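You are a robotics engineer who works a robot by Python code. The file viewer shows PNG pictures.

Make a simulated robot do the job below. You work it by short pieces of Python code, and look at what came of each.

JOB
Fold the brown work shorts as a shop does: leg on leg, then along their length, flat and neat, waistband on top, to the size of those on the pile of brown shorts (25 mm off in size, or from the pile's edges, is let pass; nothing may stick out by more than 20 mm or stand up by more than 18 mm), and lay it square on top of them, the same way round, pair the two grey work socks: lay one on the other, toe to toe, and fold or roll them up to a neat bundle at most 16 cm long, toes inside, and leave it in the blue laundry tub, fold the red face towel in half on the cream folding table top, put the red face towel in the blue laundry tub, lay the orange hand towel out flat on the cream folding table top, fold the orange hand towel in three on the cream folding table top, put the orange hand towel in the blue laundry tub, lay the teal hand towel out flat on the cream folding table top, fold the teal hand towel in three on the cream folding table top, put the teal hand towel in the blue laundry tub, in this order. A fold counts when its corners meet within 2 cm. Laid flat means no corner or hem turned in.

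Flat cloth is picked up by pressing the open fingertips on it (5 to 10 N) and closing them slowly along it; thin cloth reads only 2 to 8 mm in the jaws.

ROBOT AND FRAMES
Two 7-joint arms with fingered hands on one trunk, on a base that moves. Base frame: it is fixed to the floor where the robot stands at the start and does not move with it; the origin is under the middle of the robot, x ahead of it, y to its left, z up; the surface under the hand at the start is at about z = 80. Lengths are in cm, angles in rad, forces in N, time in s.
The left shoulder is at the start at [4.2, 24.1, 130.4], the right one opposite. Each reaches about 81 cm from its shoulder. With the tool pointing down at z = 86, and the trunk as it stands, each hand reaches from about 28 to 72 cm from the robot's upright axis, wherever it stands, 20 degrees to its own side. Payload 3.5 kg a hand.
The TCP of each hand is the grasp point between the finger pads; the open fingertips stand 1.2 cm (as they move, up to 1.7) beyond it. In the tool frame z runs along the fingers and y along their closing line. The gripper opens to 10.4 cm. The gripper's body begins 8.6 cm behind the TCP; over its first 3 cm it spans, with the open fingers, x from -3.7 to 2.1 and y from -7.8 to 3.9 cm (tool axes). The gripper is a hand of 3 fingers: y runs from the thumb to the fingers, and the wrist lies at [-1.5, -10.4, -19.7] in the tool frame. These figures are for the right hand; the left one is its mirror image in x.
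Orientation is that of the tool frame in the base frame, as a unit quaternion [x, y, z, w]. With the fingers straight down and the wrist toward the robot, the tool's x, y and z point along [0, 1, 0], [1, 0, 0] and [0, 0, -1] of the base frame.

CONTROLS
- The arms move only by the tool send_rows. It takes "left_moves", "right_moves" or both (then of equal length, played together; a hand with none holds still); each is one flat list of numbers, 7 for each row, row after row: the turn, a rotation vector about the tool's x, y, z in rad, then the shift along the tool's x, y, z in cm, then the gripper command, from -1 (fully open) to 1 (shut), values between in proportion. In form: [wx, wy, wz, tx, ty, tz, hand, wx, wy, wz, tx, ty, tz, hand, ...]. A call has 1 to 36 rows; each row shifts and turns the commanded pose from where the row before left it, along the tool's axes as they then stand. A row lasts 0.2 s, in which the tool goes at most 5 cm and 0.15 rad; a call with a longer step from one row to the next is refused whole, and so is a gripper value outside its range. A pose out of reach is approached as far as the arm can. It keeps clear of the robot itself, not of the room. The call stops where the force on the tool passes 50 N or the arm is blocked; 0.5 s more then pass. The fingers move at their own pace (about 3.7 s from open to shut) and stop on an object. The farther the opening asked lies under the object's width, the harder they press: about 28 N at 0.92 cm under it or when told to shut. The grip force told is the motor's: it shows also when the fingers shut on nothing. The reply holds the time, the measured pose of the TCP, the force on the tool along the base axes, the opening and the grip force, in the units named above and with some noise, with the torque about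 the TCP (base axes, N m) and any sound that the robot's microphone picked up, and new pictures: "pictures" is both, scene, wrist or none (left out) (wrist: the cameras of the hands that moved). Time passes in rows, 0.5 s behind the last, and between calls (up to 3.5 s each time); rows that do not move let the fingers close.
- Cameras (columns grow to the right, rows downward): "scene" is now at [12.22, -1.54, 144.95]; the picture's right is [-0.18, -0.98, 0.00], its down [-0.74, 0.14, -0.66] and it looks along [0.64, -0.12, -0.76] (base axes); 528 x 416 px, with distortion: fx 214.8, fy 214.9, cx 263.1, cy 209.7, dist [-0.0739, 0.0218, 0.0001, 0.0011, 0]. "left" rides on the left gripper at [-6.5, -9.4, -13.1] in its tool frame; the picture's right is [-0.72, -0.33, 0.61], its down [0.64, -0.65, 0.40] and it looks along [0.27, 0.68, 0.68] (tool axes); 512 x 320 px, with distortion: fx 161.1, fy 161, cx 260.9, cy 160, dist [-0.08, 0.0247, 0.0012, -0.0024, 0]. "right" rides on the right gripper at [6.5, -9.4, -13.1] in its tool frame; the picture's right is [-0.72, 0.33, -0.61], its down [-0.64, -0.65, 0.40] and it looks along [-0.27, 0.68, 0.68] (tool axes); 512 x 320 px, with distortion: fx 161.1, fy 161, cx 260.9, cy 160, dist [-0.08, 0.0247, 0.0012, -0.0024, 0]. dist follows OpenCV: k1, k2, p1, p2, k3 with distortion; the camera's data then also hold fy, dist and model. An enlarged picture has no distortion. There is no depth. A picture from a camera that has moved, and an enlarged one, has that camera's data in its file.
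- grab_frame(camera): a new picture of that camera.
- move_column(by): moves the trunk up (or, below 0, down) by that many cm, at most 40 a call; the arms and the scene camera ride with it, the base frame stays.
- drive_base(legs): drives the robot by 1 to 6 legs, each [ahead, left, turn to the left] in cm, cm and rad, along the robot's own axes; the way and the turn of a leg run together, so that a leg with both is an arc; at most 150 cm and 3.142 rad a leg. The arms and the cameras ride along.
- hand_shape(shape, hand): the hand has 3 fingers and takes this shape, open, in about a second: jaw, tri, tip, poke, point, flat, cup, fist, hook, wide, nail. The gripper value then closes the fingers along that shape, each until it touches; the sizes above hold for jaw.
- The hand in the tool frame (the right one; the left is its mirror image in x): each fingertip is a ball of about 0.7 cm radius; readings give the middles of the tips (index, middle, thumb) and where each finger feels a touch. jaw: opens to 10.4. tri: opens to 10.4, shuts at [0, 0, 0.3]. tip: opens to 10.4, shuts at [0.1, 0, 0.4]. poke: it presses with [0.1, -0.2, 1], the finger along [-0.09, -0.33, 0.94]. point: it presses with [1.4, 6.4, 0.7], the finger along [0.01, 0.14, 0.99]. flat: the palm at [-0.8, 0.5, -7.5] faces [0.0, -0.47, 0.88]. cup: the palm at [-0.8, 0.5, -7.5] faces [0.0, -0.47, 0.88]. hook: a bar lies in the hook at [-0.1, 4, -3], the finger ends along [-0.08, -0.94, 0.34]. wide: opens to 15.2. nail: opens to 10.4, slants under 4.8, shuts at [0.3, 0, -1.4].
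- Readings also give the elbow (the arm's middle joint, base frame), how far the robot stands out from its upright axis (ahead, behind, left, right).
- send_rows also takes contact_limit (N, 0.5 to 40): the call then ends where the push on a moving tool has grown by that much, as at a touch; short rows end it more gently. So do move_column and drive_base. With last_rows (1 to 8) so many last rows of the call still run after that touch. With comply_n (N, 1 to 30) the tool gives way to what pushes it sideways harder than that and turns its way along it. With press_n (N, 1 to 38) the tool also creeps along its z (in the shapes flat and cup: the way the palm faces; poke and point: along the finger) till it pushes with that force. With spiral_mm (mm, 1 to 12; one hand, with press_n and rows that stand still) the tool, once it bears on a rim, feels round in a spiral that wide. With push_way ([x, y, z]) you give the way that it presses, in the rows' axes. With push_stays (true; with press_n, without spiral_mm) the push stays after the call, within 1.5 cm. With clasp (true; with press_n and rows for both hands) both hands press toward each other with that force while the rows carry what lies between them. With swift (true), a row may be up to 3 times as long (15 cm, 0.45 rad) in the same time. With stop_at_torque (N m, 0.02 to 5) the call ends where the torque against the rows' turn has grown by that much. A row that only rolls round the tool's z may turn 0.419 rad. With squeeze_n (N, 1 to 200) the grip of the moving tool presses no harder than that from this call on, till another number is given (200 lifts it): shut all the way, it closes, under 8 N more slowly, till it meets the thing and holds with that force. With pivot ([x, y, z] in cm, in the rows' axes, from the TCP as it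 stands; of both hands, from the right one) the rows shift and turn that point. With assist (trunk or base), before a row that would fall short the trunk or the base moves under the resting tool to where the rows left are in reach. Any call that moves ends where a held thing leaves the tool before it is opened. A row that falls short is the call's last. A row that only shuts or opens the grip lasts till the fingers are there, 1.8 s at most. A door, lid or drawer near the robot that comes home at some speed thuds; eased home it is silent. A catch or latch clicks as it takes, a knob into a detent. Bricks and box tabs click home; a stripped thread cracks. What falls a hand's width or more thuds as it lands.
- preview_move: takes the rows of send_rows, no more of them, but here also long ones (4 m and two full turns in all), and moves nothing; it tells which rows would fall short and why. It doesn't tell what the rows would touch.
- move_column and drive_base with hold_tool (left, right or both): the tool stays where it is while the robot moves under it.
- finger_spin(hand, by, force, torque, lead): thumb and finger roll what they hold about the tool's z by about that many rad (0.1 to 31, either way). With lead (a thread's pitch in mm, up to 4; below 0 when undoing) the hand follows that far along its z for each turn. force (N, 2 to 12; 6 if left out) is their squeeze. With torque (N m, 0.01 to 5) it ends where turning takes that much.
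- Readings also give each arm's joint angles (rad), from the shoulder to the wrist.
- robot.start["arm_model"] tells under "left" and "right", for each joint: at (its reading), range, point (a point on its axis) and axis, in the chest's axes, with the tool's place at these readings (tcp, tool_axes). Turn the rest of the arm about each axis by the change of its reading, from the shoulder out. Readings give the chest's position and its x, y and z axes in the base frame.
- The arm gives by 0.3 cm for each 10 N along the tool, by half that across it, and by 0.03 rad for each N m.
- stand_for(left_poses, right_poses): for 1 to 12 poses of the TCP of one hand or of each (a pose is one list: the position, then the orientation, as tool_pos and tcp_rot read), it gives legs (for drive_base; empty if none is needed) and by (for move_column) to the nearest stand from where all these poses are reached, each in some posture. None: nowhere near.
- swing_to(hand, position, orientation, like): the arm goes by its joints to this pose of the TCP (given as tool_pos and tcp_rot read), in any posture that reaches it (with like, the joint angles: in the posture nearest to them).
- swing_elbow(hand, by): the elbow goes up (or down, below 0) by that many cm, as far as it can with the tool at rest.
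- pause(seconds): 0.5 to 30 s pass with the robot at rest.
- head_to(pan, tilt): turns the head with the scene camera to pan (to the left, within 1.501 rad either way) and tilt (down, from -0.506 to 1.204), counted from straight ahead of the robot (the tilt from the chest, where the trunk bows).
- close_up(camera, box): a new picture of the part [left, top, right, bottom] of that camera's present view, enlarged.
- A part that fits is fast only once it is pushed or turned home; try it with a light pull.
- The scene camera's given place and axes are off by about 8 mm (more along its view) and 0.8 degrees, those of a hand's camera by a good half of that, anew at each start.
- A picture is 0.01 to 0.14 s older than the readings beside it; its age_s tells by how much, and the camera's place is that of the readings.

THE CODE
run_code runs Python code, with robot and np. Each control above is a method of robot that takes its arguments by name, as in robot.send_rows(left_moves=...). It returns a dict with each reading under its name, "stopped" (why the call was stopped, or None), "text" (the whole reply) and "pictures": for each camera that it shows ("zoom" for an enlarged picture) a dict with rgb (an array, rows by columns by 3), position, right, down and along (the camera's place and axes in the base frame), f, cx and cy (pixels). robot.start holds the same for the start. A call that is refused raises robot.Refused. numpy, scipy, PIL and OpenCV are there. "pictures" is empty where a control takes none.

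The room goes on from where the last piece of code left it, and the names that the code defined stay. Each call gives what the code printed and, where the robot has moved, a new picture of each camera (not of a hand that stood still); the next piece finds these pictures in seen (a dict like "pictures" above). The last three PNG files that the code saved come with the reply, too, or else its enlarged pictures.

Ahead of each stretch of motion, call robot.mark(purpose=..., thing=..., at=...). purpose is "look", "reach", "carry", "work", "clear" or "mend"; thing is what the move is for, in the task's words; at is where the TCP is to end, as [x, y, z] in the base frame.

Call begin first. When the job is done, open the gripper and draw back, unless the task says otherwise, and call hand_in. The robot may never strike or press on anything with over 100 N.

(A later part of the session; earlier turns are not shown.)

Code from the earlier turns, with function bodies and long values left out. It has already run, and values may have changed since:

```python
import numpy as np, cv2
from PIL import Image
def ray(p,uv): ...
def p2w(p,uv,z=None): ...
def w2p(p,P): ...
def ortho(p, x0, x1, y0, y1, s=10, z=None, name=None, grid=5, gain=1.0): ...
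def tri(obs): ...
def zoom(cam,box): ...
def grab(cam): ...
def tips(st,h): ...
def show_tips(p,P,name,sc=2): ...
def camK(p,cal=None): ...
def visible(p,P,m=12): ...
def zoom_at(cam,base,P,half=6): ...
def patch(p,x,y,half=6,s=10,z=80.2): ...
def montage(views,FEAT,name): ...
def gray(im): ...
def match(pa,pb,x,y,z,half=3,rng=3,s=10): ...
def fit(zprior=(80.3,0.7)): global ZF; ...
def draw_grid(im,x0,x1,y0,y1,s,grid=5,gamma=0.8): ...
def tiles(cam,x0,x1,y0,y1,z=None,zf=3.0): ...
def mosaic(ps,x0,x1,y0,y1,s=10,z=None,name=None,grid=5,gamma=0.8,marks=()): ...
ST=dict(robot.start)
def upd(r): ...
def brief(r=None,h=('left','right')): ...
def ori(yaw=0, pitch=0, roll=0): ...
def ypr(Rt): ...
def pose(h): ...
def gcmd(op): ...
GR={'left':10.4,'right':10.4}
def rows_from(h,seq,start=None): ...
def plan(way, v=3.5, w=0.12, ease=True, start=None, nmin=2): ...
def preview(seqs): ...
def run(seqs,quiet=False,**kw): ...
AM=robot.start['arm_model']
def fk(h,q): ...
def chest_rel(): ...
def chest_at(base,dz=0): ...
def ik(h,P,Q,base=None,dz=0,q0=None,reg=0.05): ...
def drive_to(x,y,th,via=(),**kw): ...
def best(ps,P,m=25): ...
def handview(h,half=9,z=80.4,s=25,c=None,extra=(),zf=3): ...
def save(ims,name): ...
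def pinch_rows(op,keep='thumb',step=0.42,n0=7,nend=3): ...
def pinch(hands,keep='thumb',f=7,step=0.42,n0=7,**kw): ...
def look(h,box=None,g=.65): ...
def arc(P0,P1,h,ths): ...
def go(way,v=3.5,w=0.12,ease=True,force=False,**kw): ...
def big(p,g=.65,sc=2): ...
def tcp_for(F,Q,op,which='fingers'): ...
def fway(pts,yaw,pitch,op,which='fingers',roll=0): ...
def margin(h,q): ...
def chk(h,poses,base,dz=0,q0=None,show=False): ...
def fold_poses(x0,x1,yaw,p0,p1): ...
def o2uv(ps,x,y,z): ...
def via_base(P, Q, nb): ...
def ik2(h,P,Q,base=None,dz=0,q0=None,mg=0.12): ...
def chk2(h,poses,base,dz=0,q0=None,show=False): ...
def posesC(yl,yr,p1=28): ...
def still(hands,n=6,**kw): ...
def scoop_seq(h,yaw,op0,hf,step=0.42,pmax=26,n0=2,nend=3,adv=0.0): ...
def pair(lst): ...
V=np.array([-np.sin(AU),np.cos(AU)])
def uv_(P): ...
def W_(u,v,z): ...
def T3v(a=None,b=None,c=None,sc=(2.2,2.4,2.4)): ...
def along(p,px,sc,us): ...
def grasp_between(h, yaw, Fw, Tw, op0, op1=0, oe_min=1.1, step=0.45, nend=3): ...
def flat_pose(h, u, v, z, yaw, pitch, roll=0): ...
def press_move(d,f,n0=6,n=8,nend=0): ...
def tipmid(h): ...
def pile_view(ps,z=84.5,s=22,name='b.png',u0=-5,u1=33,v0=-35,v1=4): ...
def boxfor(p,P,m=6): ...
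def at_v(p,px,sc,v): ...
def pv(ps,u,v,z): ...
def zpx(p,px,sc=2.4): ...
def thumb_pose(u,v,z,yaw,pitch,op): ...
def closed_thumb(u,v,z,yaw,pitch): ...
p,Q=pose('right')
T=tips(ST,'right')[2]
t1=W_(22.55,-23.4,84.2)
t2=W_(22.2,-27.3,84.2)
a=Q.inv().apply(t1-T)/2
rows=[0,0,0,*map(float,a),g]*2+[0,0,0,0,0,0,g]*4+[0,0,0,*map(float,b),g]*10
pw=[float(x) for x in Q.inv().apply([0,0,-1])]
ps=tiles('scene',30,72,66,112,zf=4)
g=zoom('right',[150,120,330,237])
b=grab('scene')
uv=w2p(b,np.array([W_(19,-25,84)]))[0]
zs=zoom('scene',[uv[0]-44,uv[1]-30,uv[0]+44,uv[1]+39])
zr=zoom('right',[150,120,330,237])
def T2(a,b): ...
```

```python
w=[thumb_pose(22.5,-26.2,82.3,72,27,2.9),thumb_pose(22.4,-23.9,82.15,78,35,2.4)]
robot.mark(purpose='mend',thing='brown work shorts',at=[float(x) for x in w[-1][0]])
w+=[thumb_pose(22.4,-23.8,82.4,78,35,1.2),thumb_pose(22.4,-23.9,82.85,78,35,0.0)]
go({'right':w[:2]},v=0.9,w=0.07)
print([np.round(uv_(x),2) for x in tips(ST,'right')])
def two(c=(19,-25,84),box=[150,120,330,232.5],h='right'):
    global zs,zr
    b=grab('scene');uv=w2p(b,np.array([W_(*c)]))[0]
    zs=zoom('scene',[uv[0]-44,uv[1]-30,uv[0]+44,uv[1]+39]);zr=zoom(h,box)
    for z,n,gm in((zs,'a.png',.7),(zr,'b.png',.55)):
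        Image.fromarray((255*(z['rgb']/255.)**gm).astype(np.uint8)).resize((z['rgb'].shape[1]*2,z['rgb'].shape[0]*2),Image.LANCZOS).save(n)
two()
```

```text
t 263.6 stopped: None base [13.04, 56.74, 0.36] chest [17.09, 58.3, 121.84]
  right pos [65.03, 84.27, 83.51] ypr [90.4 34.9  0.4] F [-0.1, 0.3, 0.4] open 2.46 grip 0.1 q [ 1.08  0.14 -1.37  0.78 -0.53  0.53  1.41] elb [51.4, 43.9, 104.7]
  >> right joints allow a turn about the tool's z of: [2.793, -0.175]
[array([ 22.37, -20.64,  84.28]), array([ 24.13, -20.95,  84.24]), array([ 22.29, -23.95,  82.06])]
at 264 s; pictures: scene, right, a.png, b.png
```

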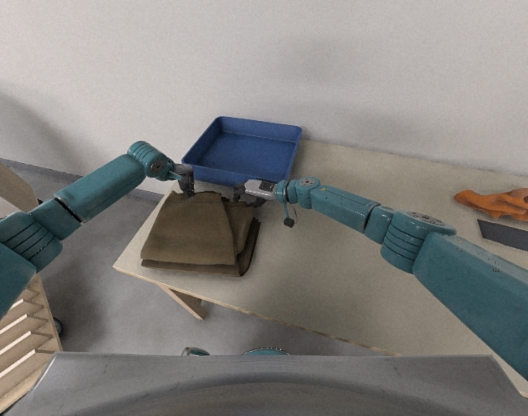

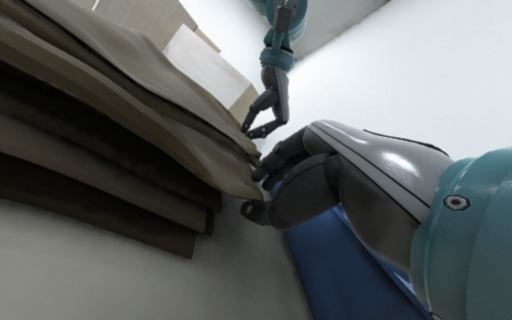

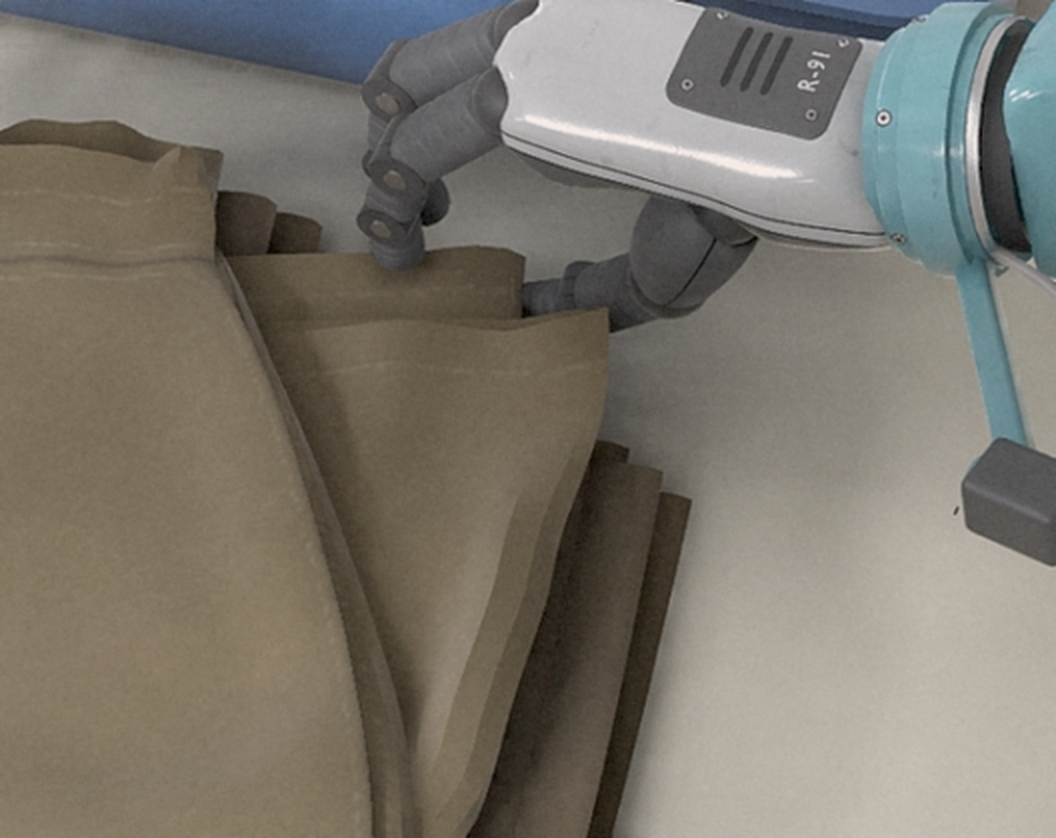

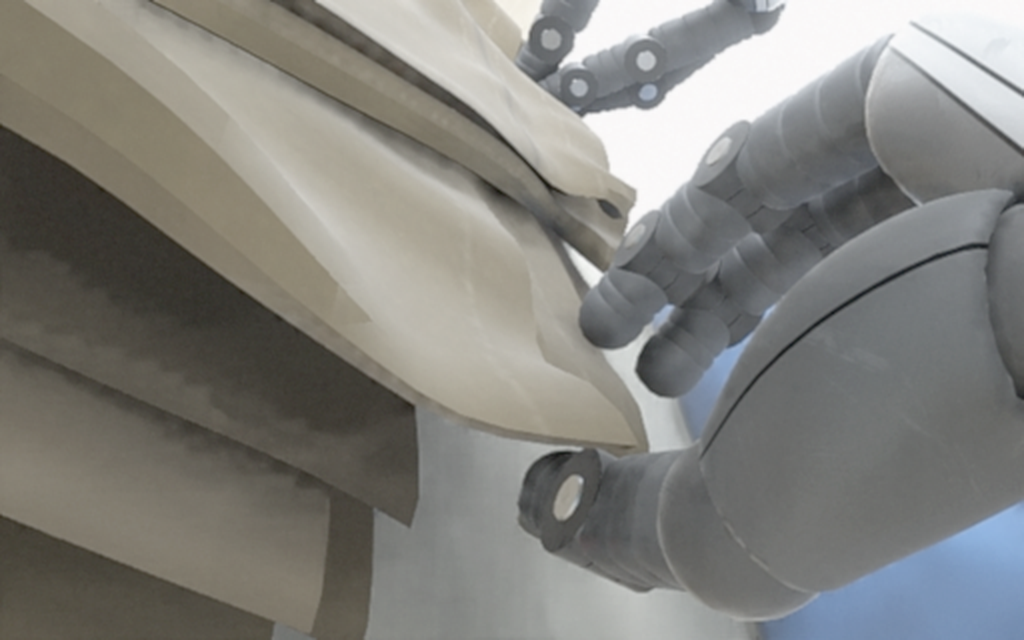

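```python
w=[thumb_pose(22.2,-23.7,82.4,78,35,1.2),thumb_pose(22.15,-23.7,82.8,78,35,0.0)]
robot.mark(purpose='work',thing='brown work shorts',at=[float(x) for x in w[-1][0]+W_(-0.6,-3.5,0)-W_(0,0,0)])
sq=plan({'right':w},v=0.6,ease=False)
sq['right']+=[sq['right'][-1]]*3
run(sq,squeeze_n=7)
print([np.round(uv_(x),2) for x in tips(ST,'right')],ST['right_fingertips'])
two()
```

```text
t 265.6 stopped: None base [13.03, 56.74, 0.36] chest [17.07, 58.3, 121.85]
  right pos [64.81, 83.48, 83.53] ypr [90.7 35.2 -0.2] F [0.1, 0.9, 3.1] open 1.08 grip 7.0 q [ 1.07  0.18 -1.38  0.84 -0.54  0.5   1.41] elb [51.6, 42.6, 104.5]
  >> right joints allow a turn about the tool's z of: [2.967, -0.349]
[array([ 22.07, -22.  ,  83.89]), array([ 23.47, -22.48,  83.82]), array([ 22.06, -23.67,  83.14])] [[0.46, 1.16, 0.38], [-1.01, 0.98, 0.34], [0.12, -0.61, 0.05]]
at 266 s; pictures: scene, right, a.png, b.png
```

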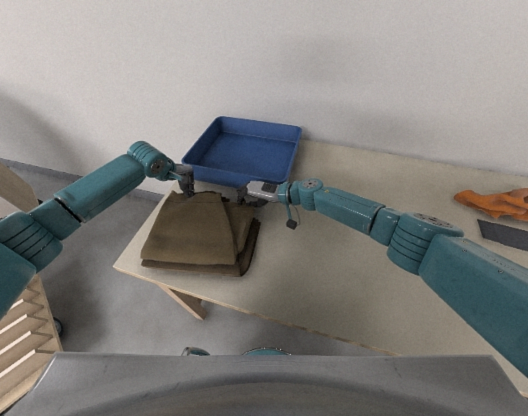

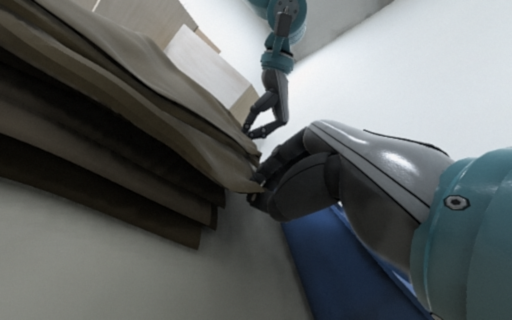

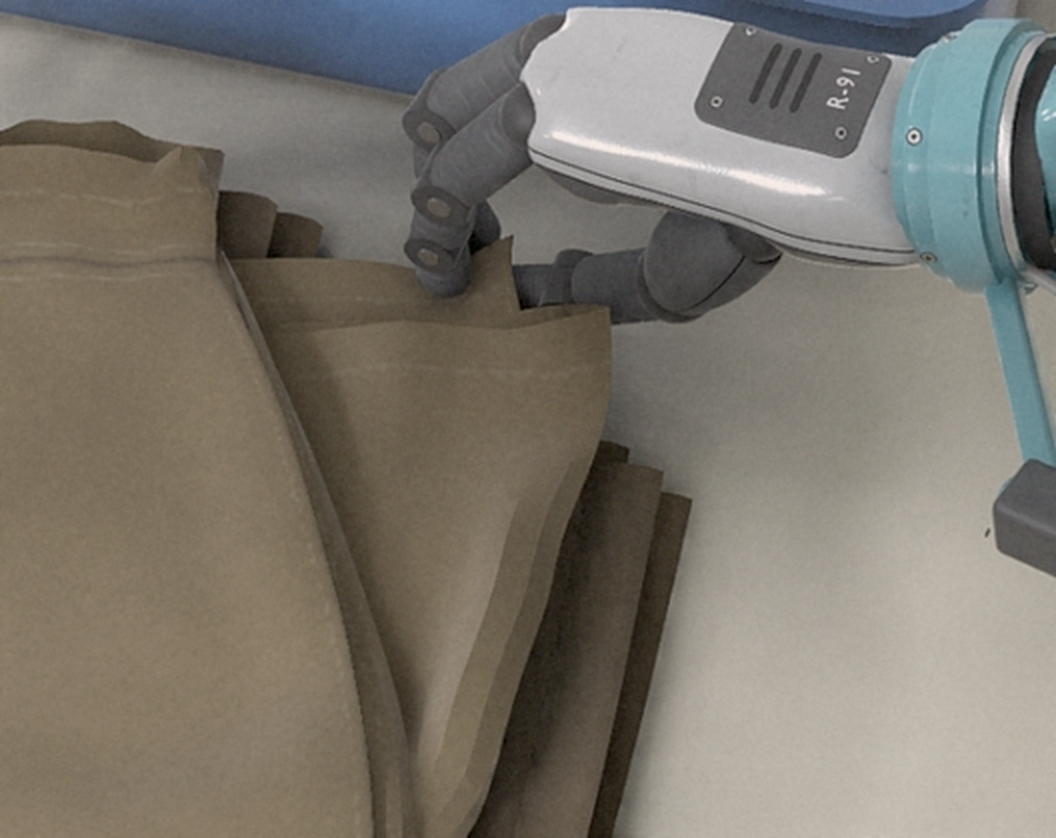

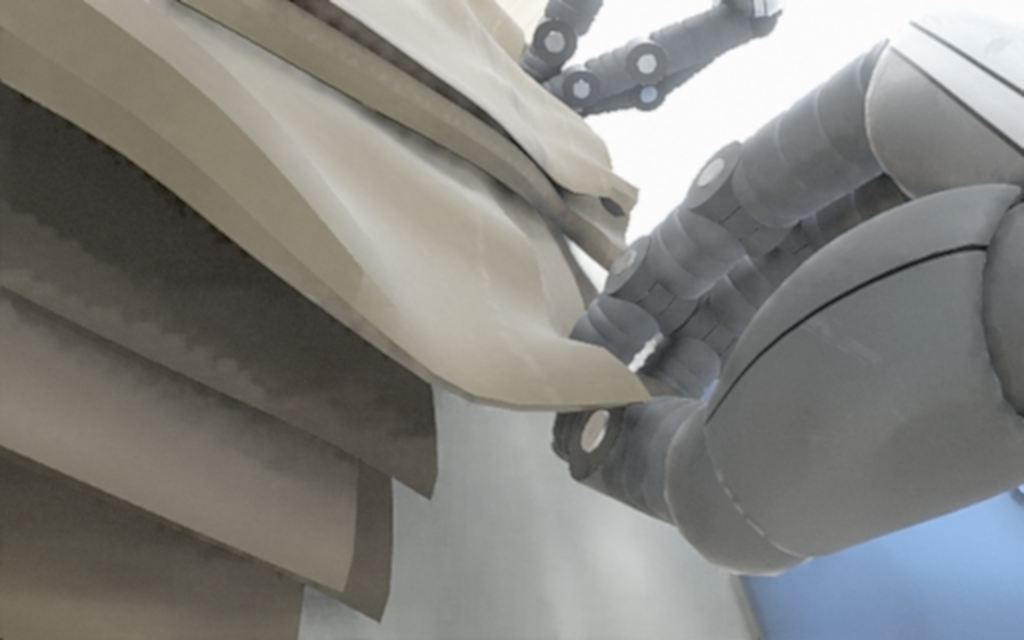

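```python
p,Q=pose('right');dW=lambda du,dv,dz:W_(du,dv,dz)-W_(0,0,0)
go({'right':[(p+dW(0,-0.5,0.3),Q,0),(p+dW(-0.6,-3.6,0.3),Q,0)]},v=0.55)
print([np.round(uv_(x),2) for x in tips(ST,'right')],ST['right_fingertips'])
two()
ps=tiles('scene',30,72,66,112,zf=4)
pile_view(ps,z=83.6,name='c.png')
```

```text
t 267.7 stopped: None base [13.04, 56.74, 0.36] chest [17.08, 58.32, 121.84]
  right pos [64.98, 79.85, 83.77] ypr [90.7 35.  -0.2] F [-1.9, 2.7, 0.4] open 0.67 grip 6.9 q [ 1.05  0.32 -1.39  1.01 -0.54  0.48  1.44] elb [52.3, 38.5, 104.5]
  >> right joints allow a turn about the tool's z of: [3.316, -0.524]
[array([ 21.3 , -25.57,  84.12]), array([ 22.82, -26.21,  84.09]), array([ 21.65, -27.08,  83.49])] [[0.6, 1.14, 0.37], [-1.02, 0.87, 0.22], [-0.05, -0.37, 0.08]]
at 268 s; pictures: scene, right, a.png, b.png, c.png
```

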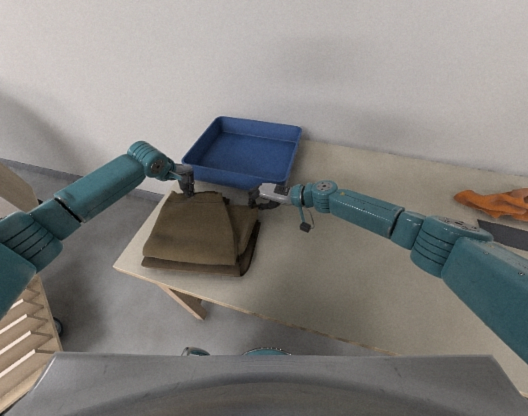

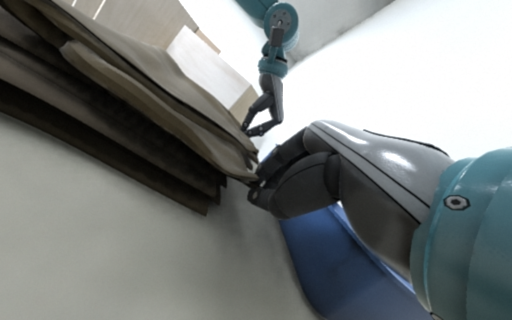

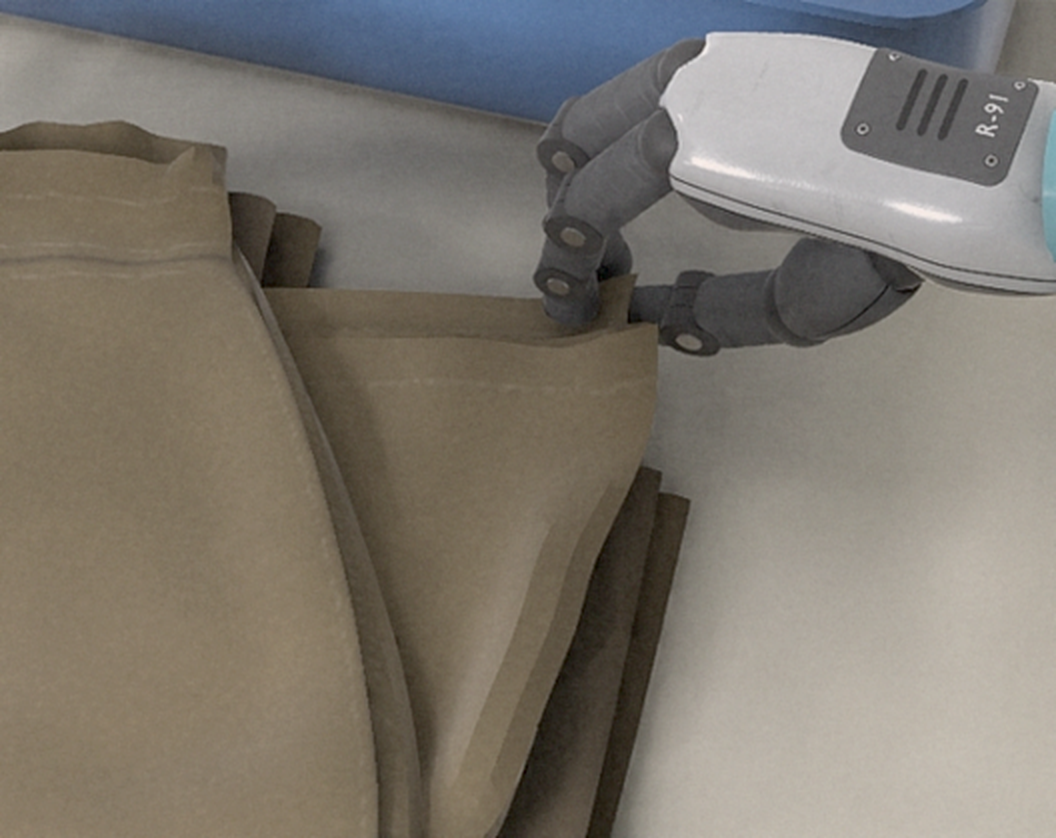

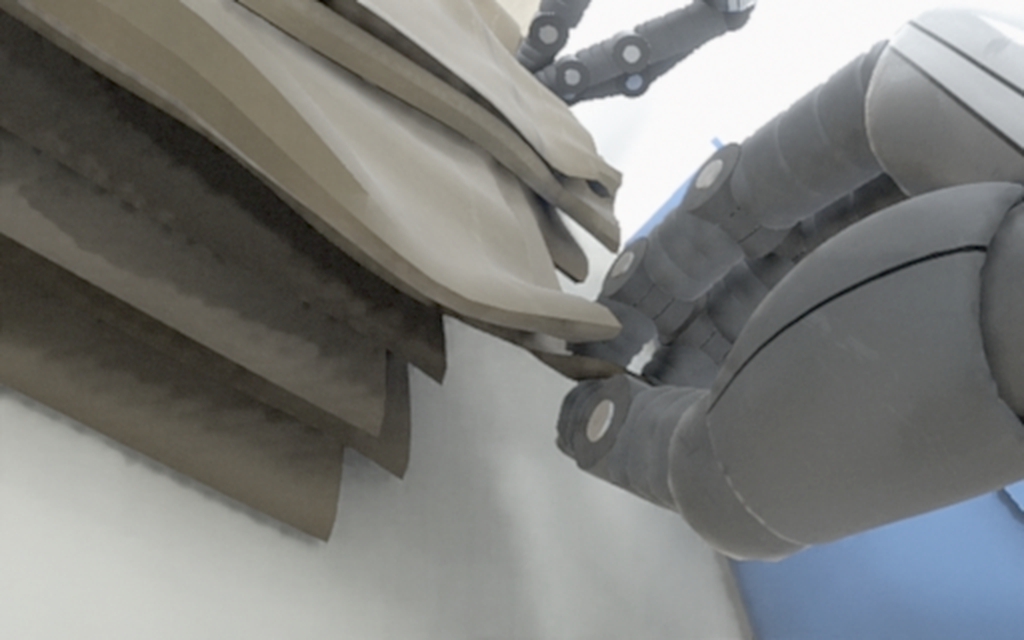

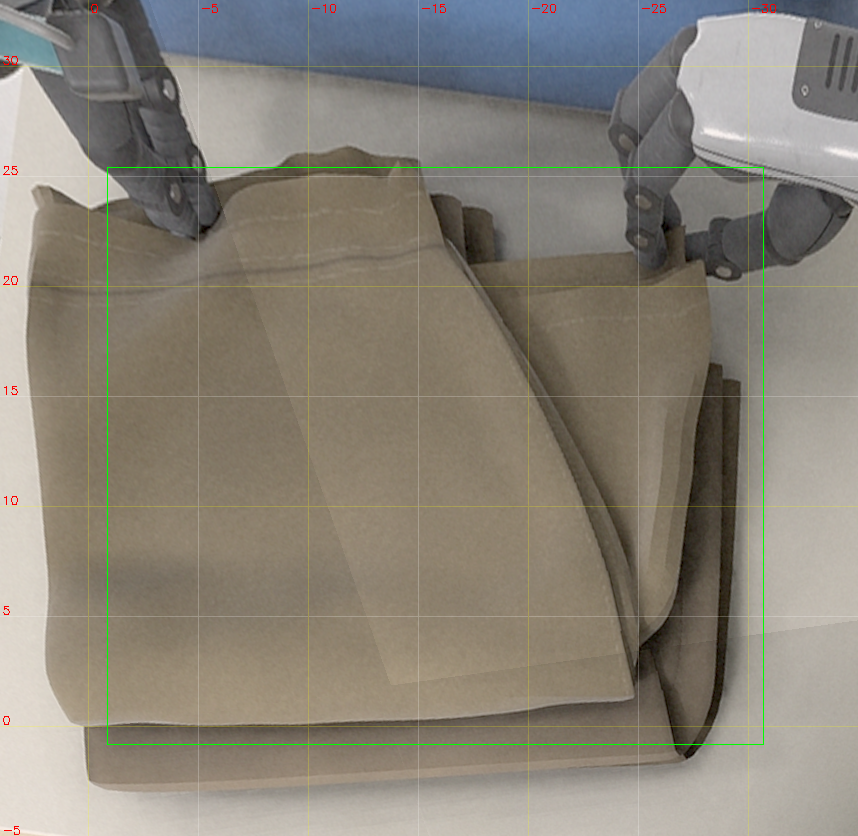

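```python
base=ST['robot x, y, heading']
print(np.round(AM['left']['range'],2))
for dz in (0,5,9):
  for db in (0,-8):
    bb=[base[0]+db*np.cos(.36),base[1]+db*np.sin(.36),.36]
    print(dz,db,[(yw,pt,chk2('left',[thumb_pose(u,-15,84,yw,pt,op)[:2] for u,op in((-2.5,4),(1,0),(-4,2))],bb,dz)) for yw in (0,3,15) for pt in (20,30,40)])
b=grab('scene')
print([np.round(p2w(b,uv,z),1) for uv,z in(((60,330),3),((38,270),80),((38,270),70),((30,185),80),((202,318),0))])
```

```text
[[-1.15  2.97]
 [-0.4   2.57]
 [-2.57  2.57]
 [ 0.03  2.51]
 [-2.86  2.86]
 [-2.01  2.01]
 [-3.    3.  ]]
0 0 [(0, 20, 1.68), (0, 30, 0.2), (0, 40, 0.0), (3, 20, 1.69), (3, 30, 0.19), (3, 40, 0.0), (15, 20, 1.27), (15, 30, 0.0), (15, 40, 0.0)]
0 -8 [(0, 20, 0.0), (0, 30, 0.0), (0, 40, 0.0), (3, 20, 0.0), (3, 30, 0.0), (3, 40, 0.0), (15, 20, 0.0), (15, 30, 0.0), (15, 40, 0.0)]
5 0 [(0, 20, 0.0), (0, 30, 0.0), (0, 40, 0.0), (3, 20, 0.0), (3, 30, 0.0), (3, 40, 0.0), (15, 20, 0.0), (15, 30, 0.0), (15, 40, 0.0)]
5 -8 [(0, 20, 0.0), (0, 30, 0.0), (0, 40, 0.0), (3, 20, 0.0), (3, 30, 0.0), (3, 40, 0.0), (15, 20, 0.0), (15, 30, 0.0), (15, 40, 0.0)]
9 0 [(0, 20, 0.0), (0, 30, 0.0), (0, 40, 0.0), (3, 20, 0.0), (3, 30, 0.0), (3, 40, 0.0), (15, 20, 0.0), (15, 30, 0.0), (15, 40, 0.0)]
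9 -8 [(0, 20, 0.0), (0, 30, 0.0), (0, 40, 0.0), (3, 20, 0.0), (3, 30, 0.0), (3, 40, 0.0), (15, 20, 0.0), (15, 30, 0.0), (15, 40, 0.0)]
[array([  0.8, 178.2,   3. ]), array([ 23.6, 131. ,  80. ]), array([ 23.2, 143.3,  70. ]), array([ 46.5, 169.1,  80. ]), array([ 37.8, 105.7,   0. ])]
at 268 s; pictures: none, as the robot has not moved
```

```python
p,Q=pose('right');pl,Ql=pose('left')
F=tips(ST,'right')[:2].mean(0)
w=[(tcp_for(F+[0,0,0.1],Q,2.0,'fingers'),Q,2.0),(tcp_for(F+dW(2.5,-2.5,0.5),Q,3.0,'fingers'),Q,3.0),(p+dW(1.5,-14,6),ori(80,30),4.0)]
robot.mark(purpose='clear',thing='brown work shorts',at=[float(x) for x in w[-1][0]])
go({'right':w,'left':[(pl,Ql,0),(pl+[0,0,1.5],Ql,0),(pl+dW(-4,-2,8),ori(18,8),2.5)]},v=2.2)
two(c=(19,-22,84),box=[0,0,512,320])
ps=tiles('scene',30,72,66,112,zf=4)
pile_view(ps,z=84,name='c.png')
```

```text
t 270.9 stopped: None base [13.03, 56.74, 0.36] chest [17.1, 58.32, 121.84]
  right pos [69.52, 66.45, 89.7] ypr [79.7 30.1  0.1] F [-0.7, 0.6, 0.5] open 4.09 grip 0.0 q [ 1.25  0.79 -1.59  1.5  -0.56  0.26  1.73] elb [53.8, 25.5, 111.7]
  left pos [58.06, 99.06, 92.56] ypr [17.8  8.   0.1] F [-0.7, 0.2, 0.3] open 2.56 grip 0.0 q [ 0.98  0.86 -1.    1.87  0.55 -1.16  0.9 ] elb [19.5, 107.5, 108.7]
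  >> left joints allow a turn about the tool's z of: [2.443, -2.618] | right joints allow a turn about the tool's z of: [3.142, -4.887]
at 271 s; pictures: scene, right, left, a.png, b.png, c.png
```

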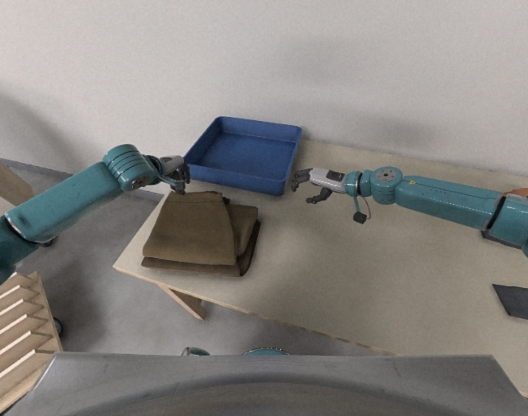

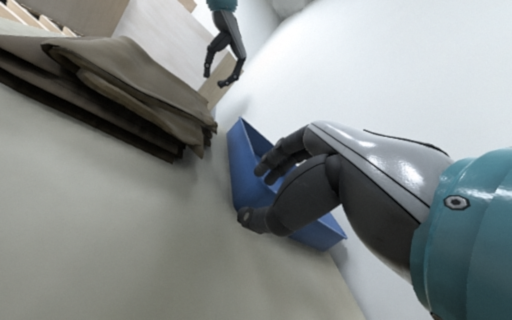

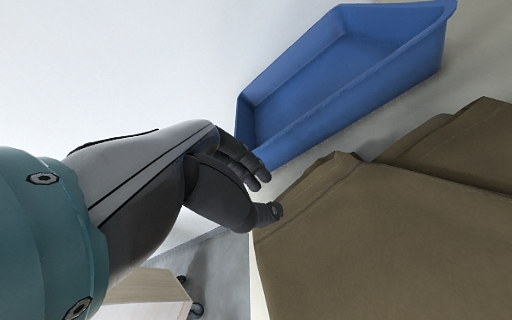

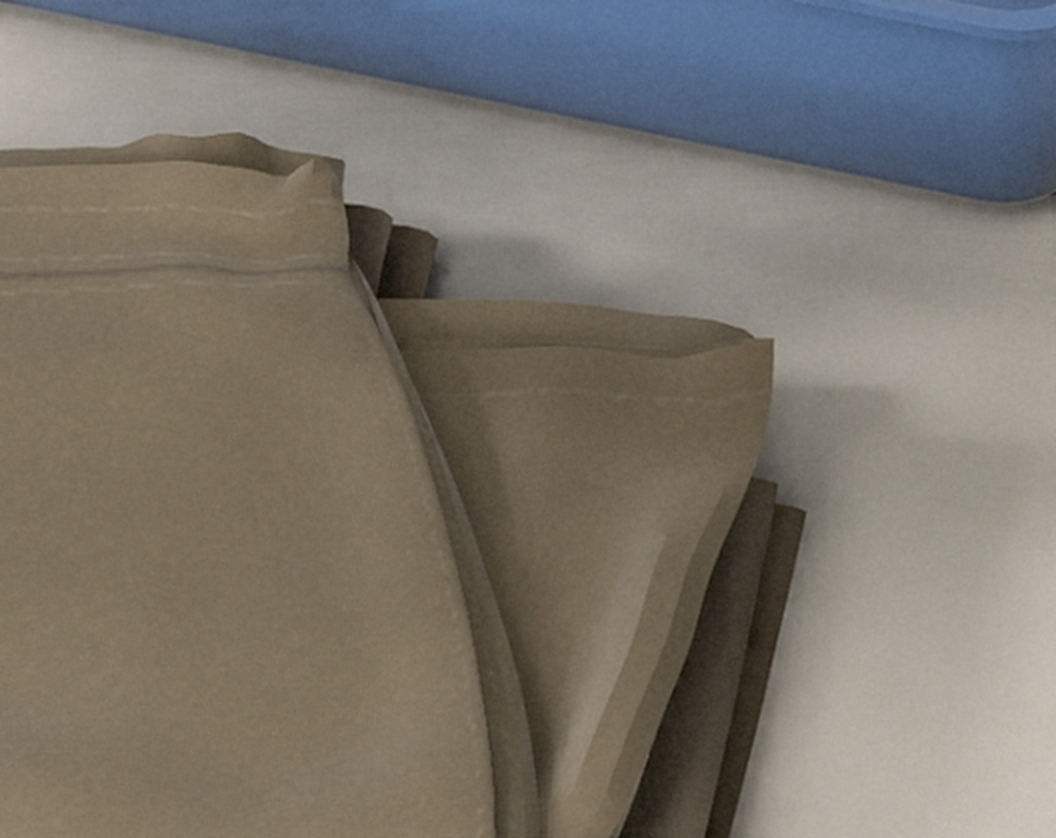

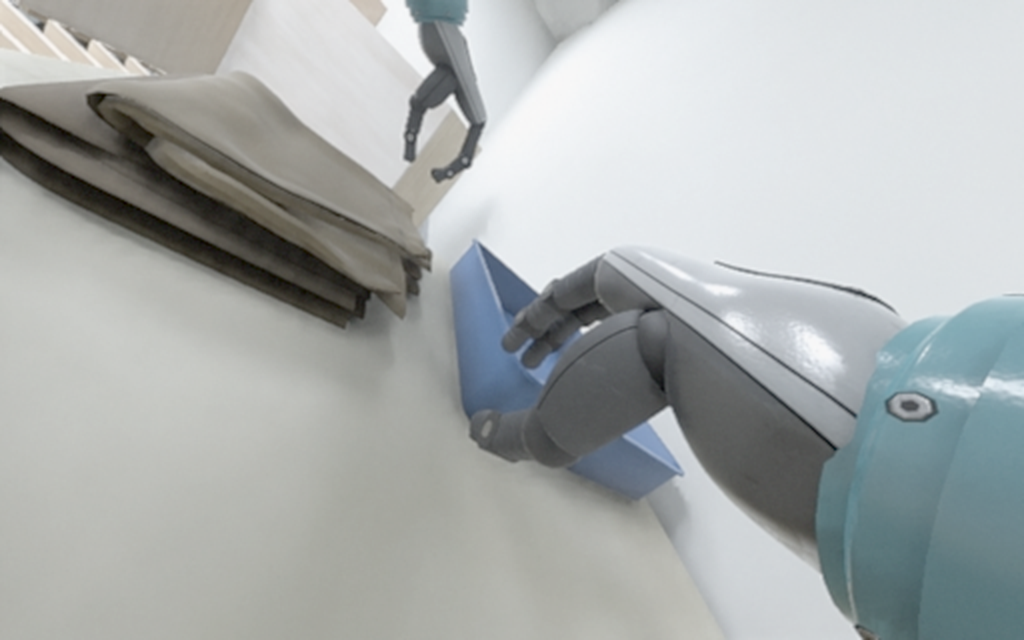

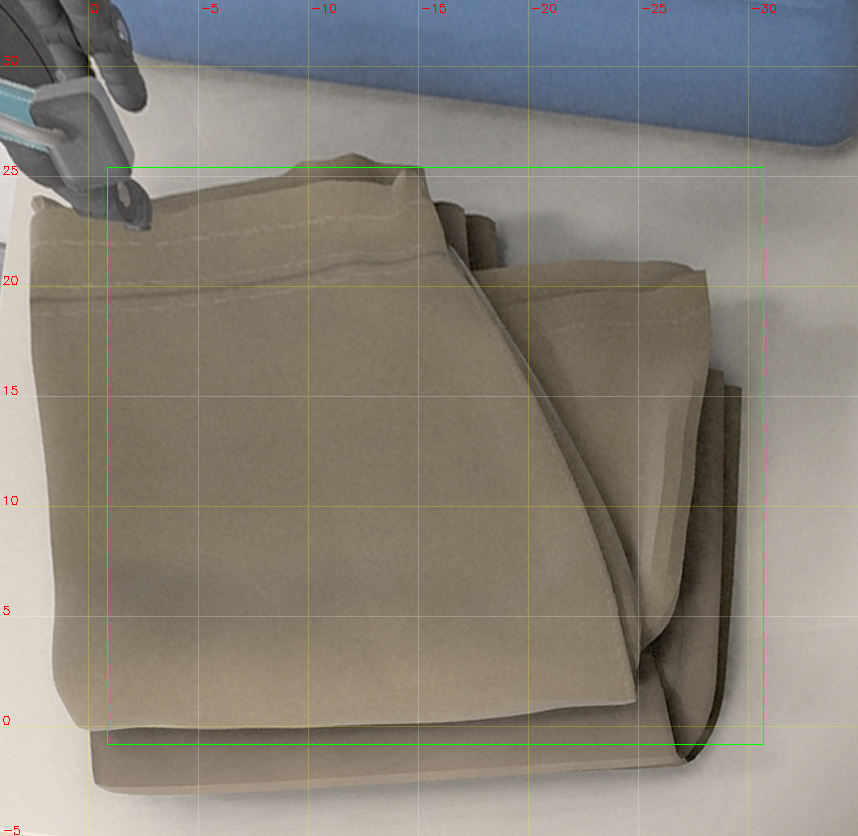

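```python
zr=zoom('right',[0,15,230,175]);zr2=zr
Image.fromarray((255*(zr['rgb']/255.)**.55).astype(np.uint8)).resize((zr['rgb'].shape[1]*2,zr['rgb'].shape[0]*2),Image.LANCZOS).save('b.png')
b=grab('scene');uv=w2p(b,np.array([W_(5,-12,84)]))[0]
zs=zoom('scene',[uv[0]-66,uv[1]-62,uv[0]+66,uv[1]+42])
Image.fromarray((255*(zs['rgb']/255.)**.7).astype(np.uint8)).resize((zs['rgb'].shape[1]*2,zs['rgb'].shape[0]*2),Image.LANCZOS).save('a.png')
print(zr['rgb'].shape,uv_(zr['position']))
def onv(p,uv,v):
    c,d=ray(p,uv);d=d[0];c_=uv_(c);dv=d[:2]@V;t=(v-c_[1])/dv;return np.round(uv_(c+t*d),1)
g=grab('right')
for v in (0,-4,-8): print(onv(g,(118,35.5),v),onv(g,(150,61),v),onv(g,(205,104),v))
```

```text
(320, 512, 3) [ 11.58 -52.03  96.31]
[-1.   0.  84.6] [ 5.8 -0.  84.4] [22.5 -0.  84.1]
[-0.1 -4.  85.5] [ 6.3 -4.  85.3] [21.6 -4.  85. ]
[ 0.9 -8.  86.4] [ 6.8 -8.  86.2] [20.8 -8.  85.9]
at 271 s; pictures: b.png, a.png
```

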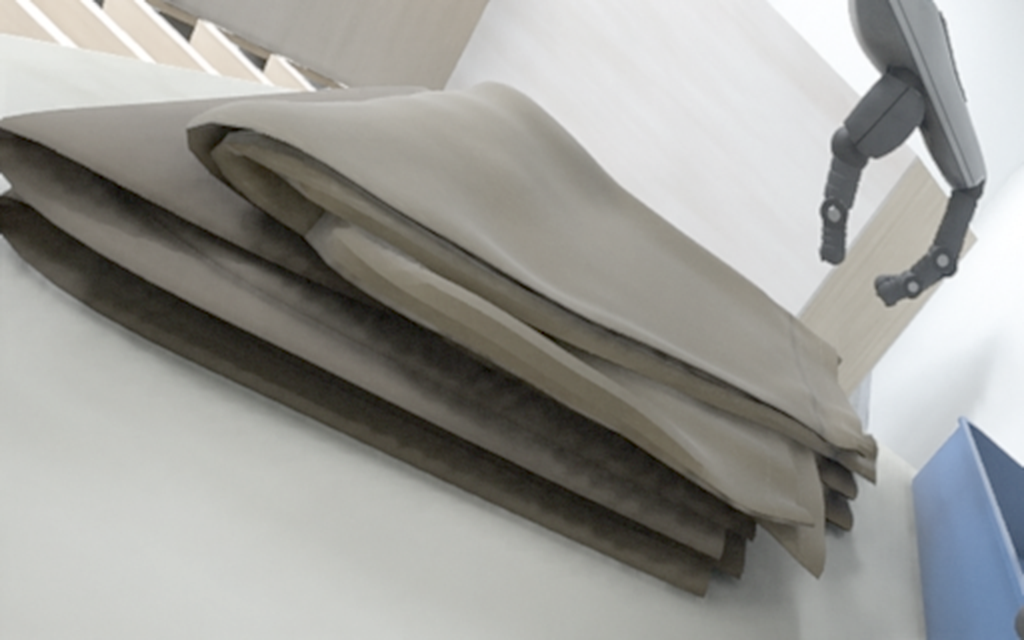

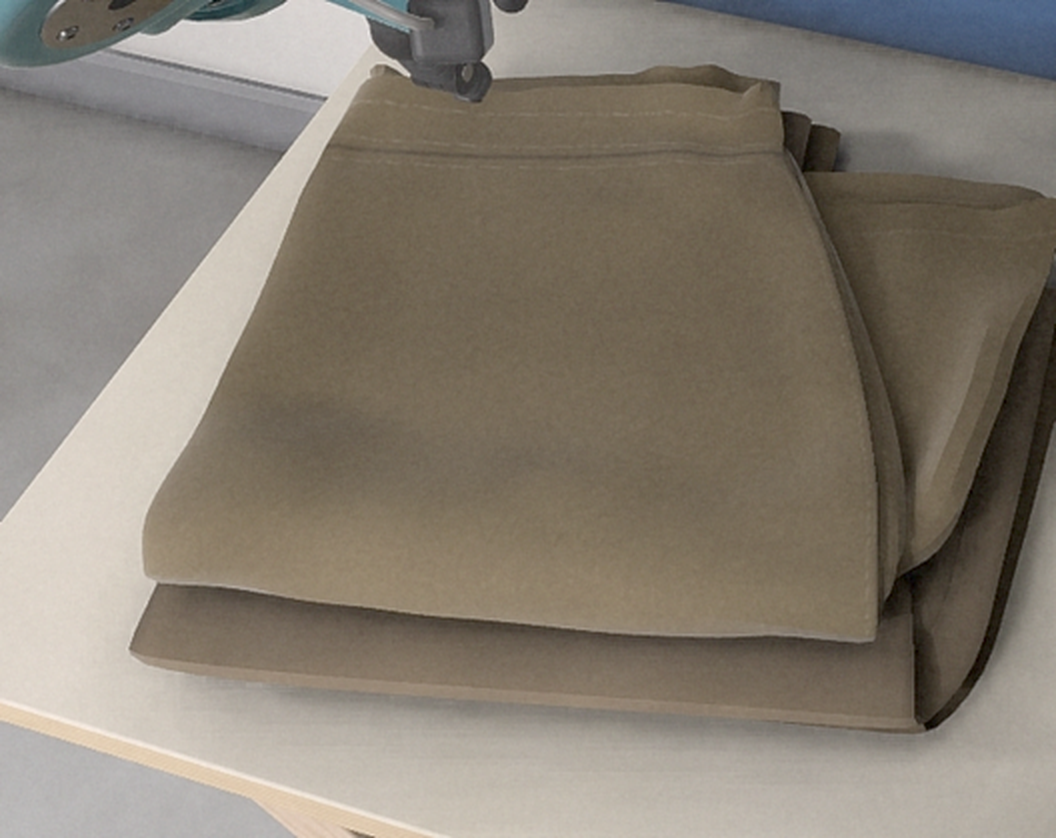

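```python
Qc=ori(12.6+2,19)
P1=tcp_for(W_(2.7,-14,87.3),Qc,3.4,'fingers')
robot.mark(purpose='reach',thing='brown work shorts',at=[float(x) for x in P1])
upd(robot.drive_base(legs=[[-8,0,0]]));brief()
pl,Ql=pose('left')
go({'left':[((pl+P1)/2+[0,0,1.5],ori(16,14),3.0),(P1,Qc,3.4)]},v=3)
print([np.round(uv_(x),2) for x in tips(ST,'left')])
two(c=(2,-14,84),box=[180,110,400,247.5],h='left')
ps=tiles('scene',30,72,66,112,zf=4)
pile_view(ps,z=84,name='c.png')
```

```text
t 272.3 stopped: None base [5.95, 54.25, 0.358] chest [9.65, 55.56, 121.85]
  left pos [50.63, 96.3, 92.6] ypr [17.8  8.   0.1] F [-0.4, 0.4, 0.4] open 2.57 grip 0.0 q [ 0.98  0.86 -1.01  1.87  0.55 -1.16  0.9 ] elb [12.1, 104.69, 108.7]
  right pos [62.1, 63.71, 89.71] ypr [79.7 30.1  0.1] F [-0.4, 0.9, 0.4] open 4.09 grip 0.1 q [ 1.25  0.79 -1.58  1.5  -0.56  0.27  1.73] elb [46.4, 22.8, 111.7]
t 274.5 stopped: None base [5.91, 54.24, 0.358] chest [9.66, 55.57, 121.92]
  left pos [41.42, 87.69, 86.85] ypr [14.4 18.8  0.2] F [-0.9, 0.1, 1.5] open 3.44 grip 0.0 q [ 0.58  0.94 -1.1   2.25 -0.1  -1.14  1.27] elb [4.6, 103.7, 104.5]
  >> left joints allow a turn about the tool's z of: [1.047, -1.571]
[array([  2.86, -14.53,  87.28]), array([  2.74, -12.88,  87.28]), array([ -1.9 , -14.12,  85.77])]
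at 275 s; pictures: scene, right, left, a.png, b.png, c.png
```

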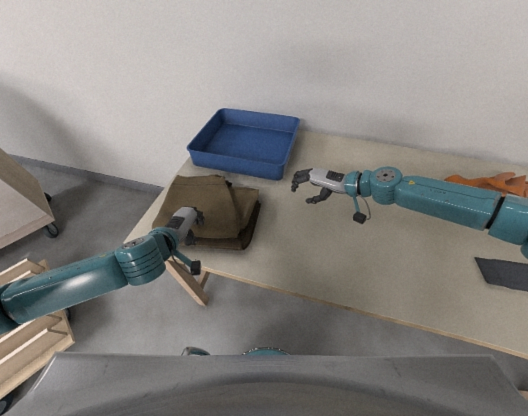

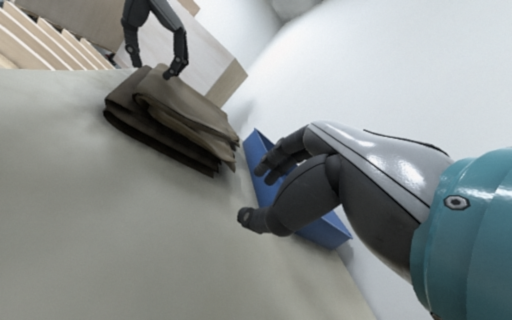

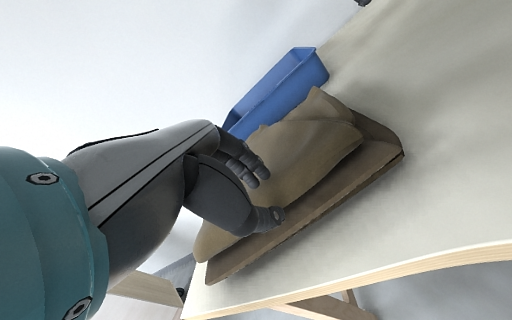

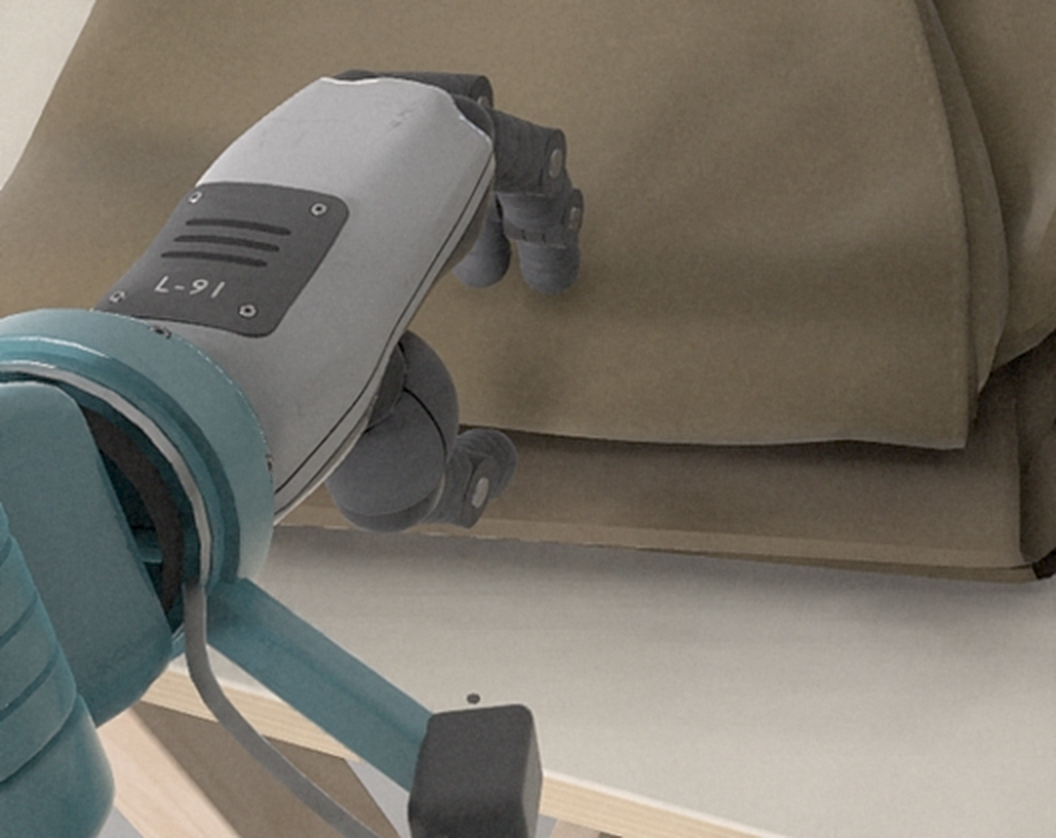

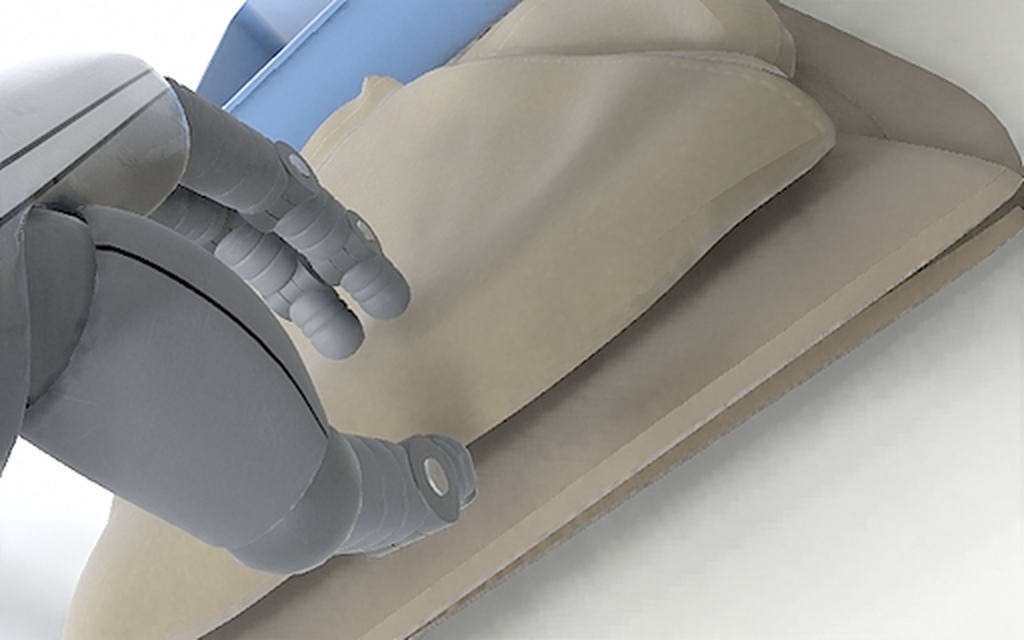

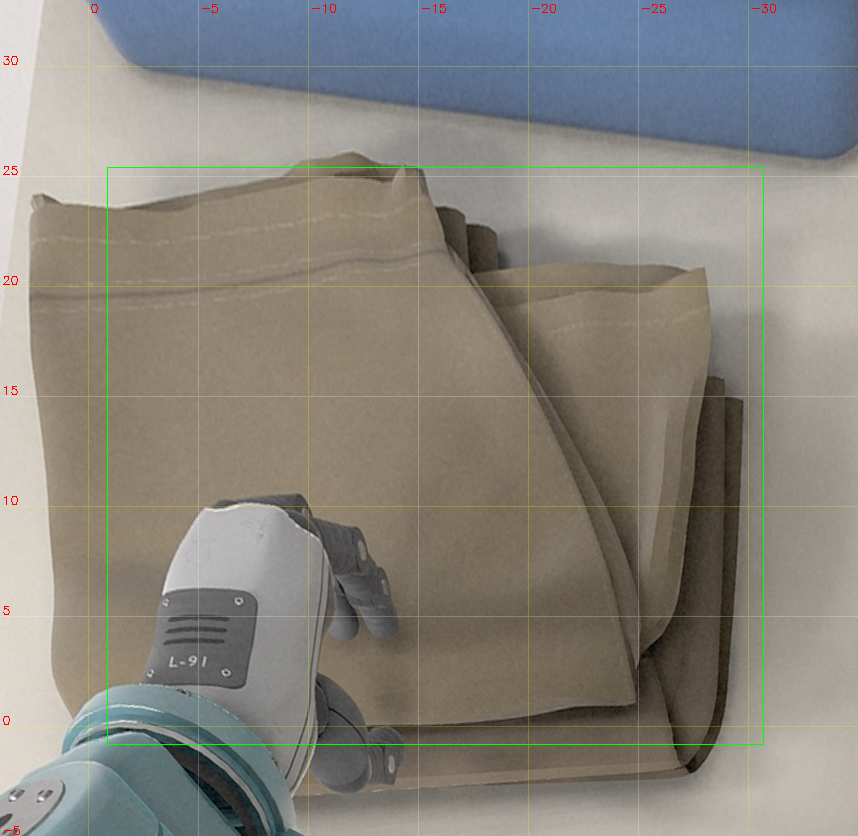

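```python
Qc=ori(14.6,18)
P2=tcp_for(W_(3.0,-14,85.5),Qc,3.4,'fingers')
robot.mark(purpose='reach',thing='brown work shorts',at=[float(x) for x in P2])
go({'left':[(P2,Qc,3.4)]},v=0.6)
print([np.round(uv_(x),2) for x in tips(ST,'left')])
sq={'left':grasp_between('left',14.6,W_(2.9,-13.8,85.2),84.05,3.4,op1=0,oe_min=1.0,step=0.45,nend=2)}
print([(np.round(ypr(q)[1]),np.round(uv_(p+q.apply([0,-max(o,1)/2-.72,.28])),1)) for p,q,o in sq['left']])
preview(sq)
run(sq,squeeze_n=10)
print([np.round(uv_(x),2) for x in tips(ST,'left')],ST['left_fingertips'])
two(c=(2,-14,84),box=[180,130,380,255],h='left')
g=zoom('right',[95,50,255,150]);Image.fromarray((255*(g['rgb']/255.)**.55).astype(np.uint8)).resize((1024,640),Image.LANCZOS).save('c.png')
```

```text
t 276.0 stopped: None base [5.91, 54.24, 0.358] chest [9.65, 55.56, 121.92]
  left pos [41.65, 87.65, 85.1] ypr [14.4 18.3  0.1] F [-1.2, 0.0, 2.4] open 3.45 grip 0.1 q [ 0.56  0.92 -1.11  2.2  -0.13 -1.11  1.28] elb [4.6, 103.2, 103.8]
  >> left joints allow a turn about the tool's z of: [1.047, -1.745]
[array([  3.08, -14.62,  85.51]), array([  2.96, -12.97,  85.51]), array([ -1.7 , -14.21,  84.04])]
[(np.float64(19.0), array([ -1.2, -14.2,  84.1])), (np.float64(20.0), array([ -0.8, -14.2,  84.1])), (np.float64(21.0), array([ -0.4, -14.2,  84.1])), (np.float64(23.0), array([  0. , -14.1,  84.1])), (np.float64(26.0), array([  0.4, -14.1,  84.1])), (np.float64(28.0), array([  0.7, -14.1,  84.1])), (np.float64(28.0), array([  0.7, -14.1,  84.1])), (np.float64(28.0), array([  0.7, -14.1,  84.1])), (np.float64(28.0), array([  0.7, -14.1,  84.1])), (np.float64(28.0), array([  0.7, -14.1,  84.1]))]
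preview: every row is in reach
left fingertips at the last pose, as now bent (base frame): [[45.0, 87.9, 85.7], [44.6, 89.6, 85.7], [40.7, 87.4, 83.5]]
t 278.5 stopped: None base [5.91, 54.24, 0.358] chest [9.64, 55.55, 121.92]
  left pos [42.65, 87.84, 84.98] ypr [14.8 27.8 -0.1] F [-2.0, -0.4, 4.7] open 1.36 grip 10.3 q [ 0.45  0.89 -1.09  2.15 -0.43 -1.03  1.41] elb [3.2, 102.2, 102.4]
  >> left joints allow a turn about the tool's z of: [1.571, -1.92]
[array([  2.59, -14.7 ,  85.14]), array([  2.66, -13.01,  85.18]), array([  0.86, -14.23,  84.49])] [[-0.59, 0.93, 0.31], [1.1, 1.07, 0.34], [-0.05, -0.89, 0.09]]
at 279 s; pictures: scene, left, a.png, b.png, c.png
```

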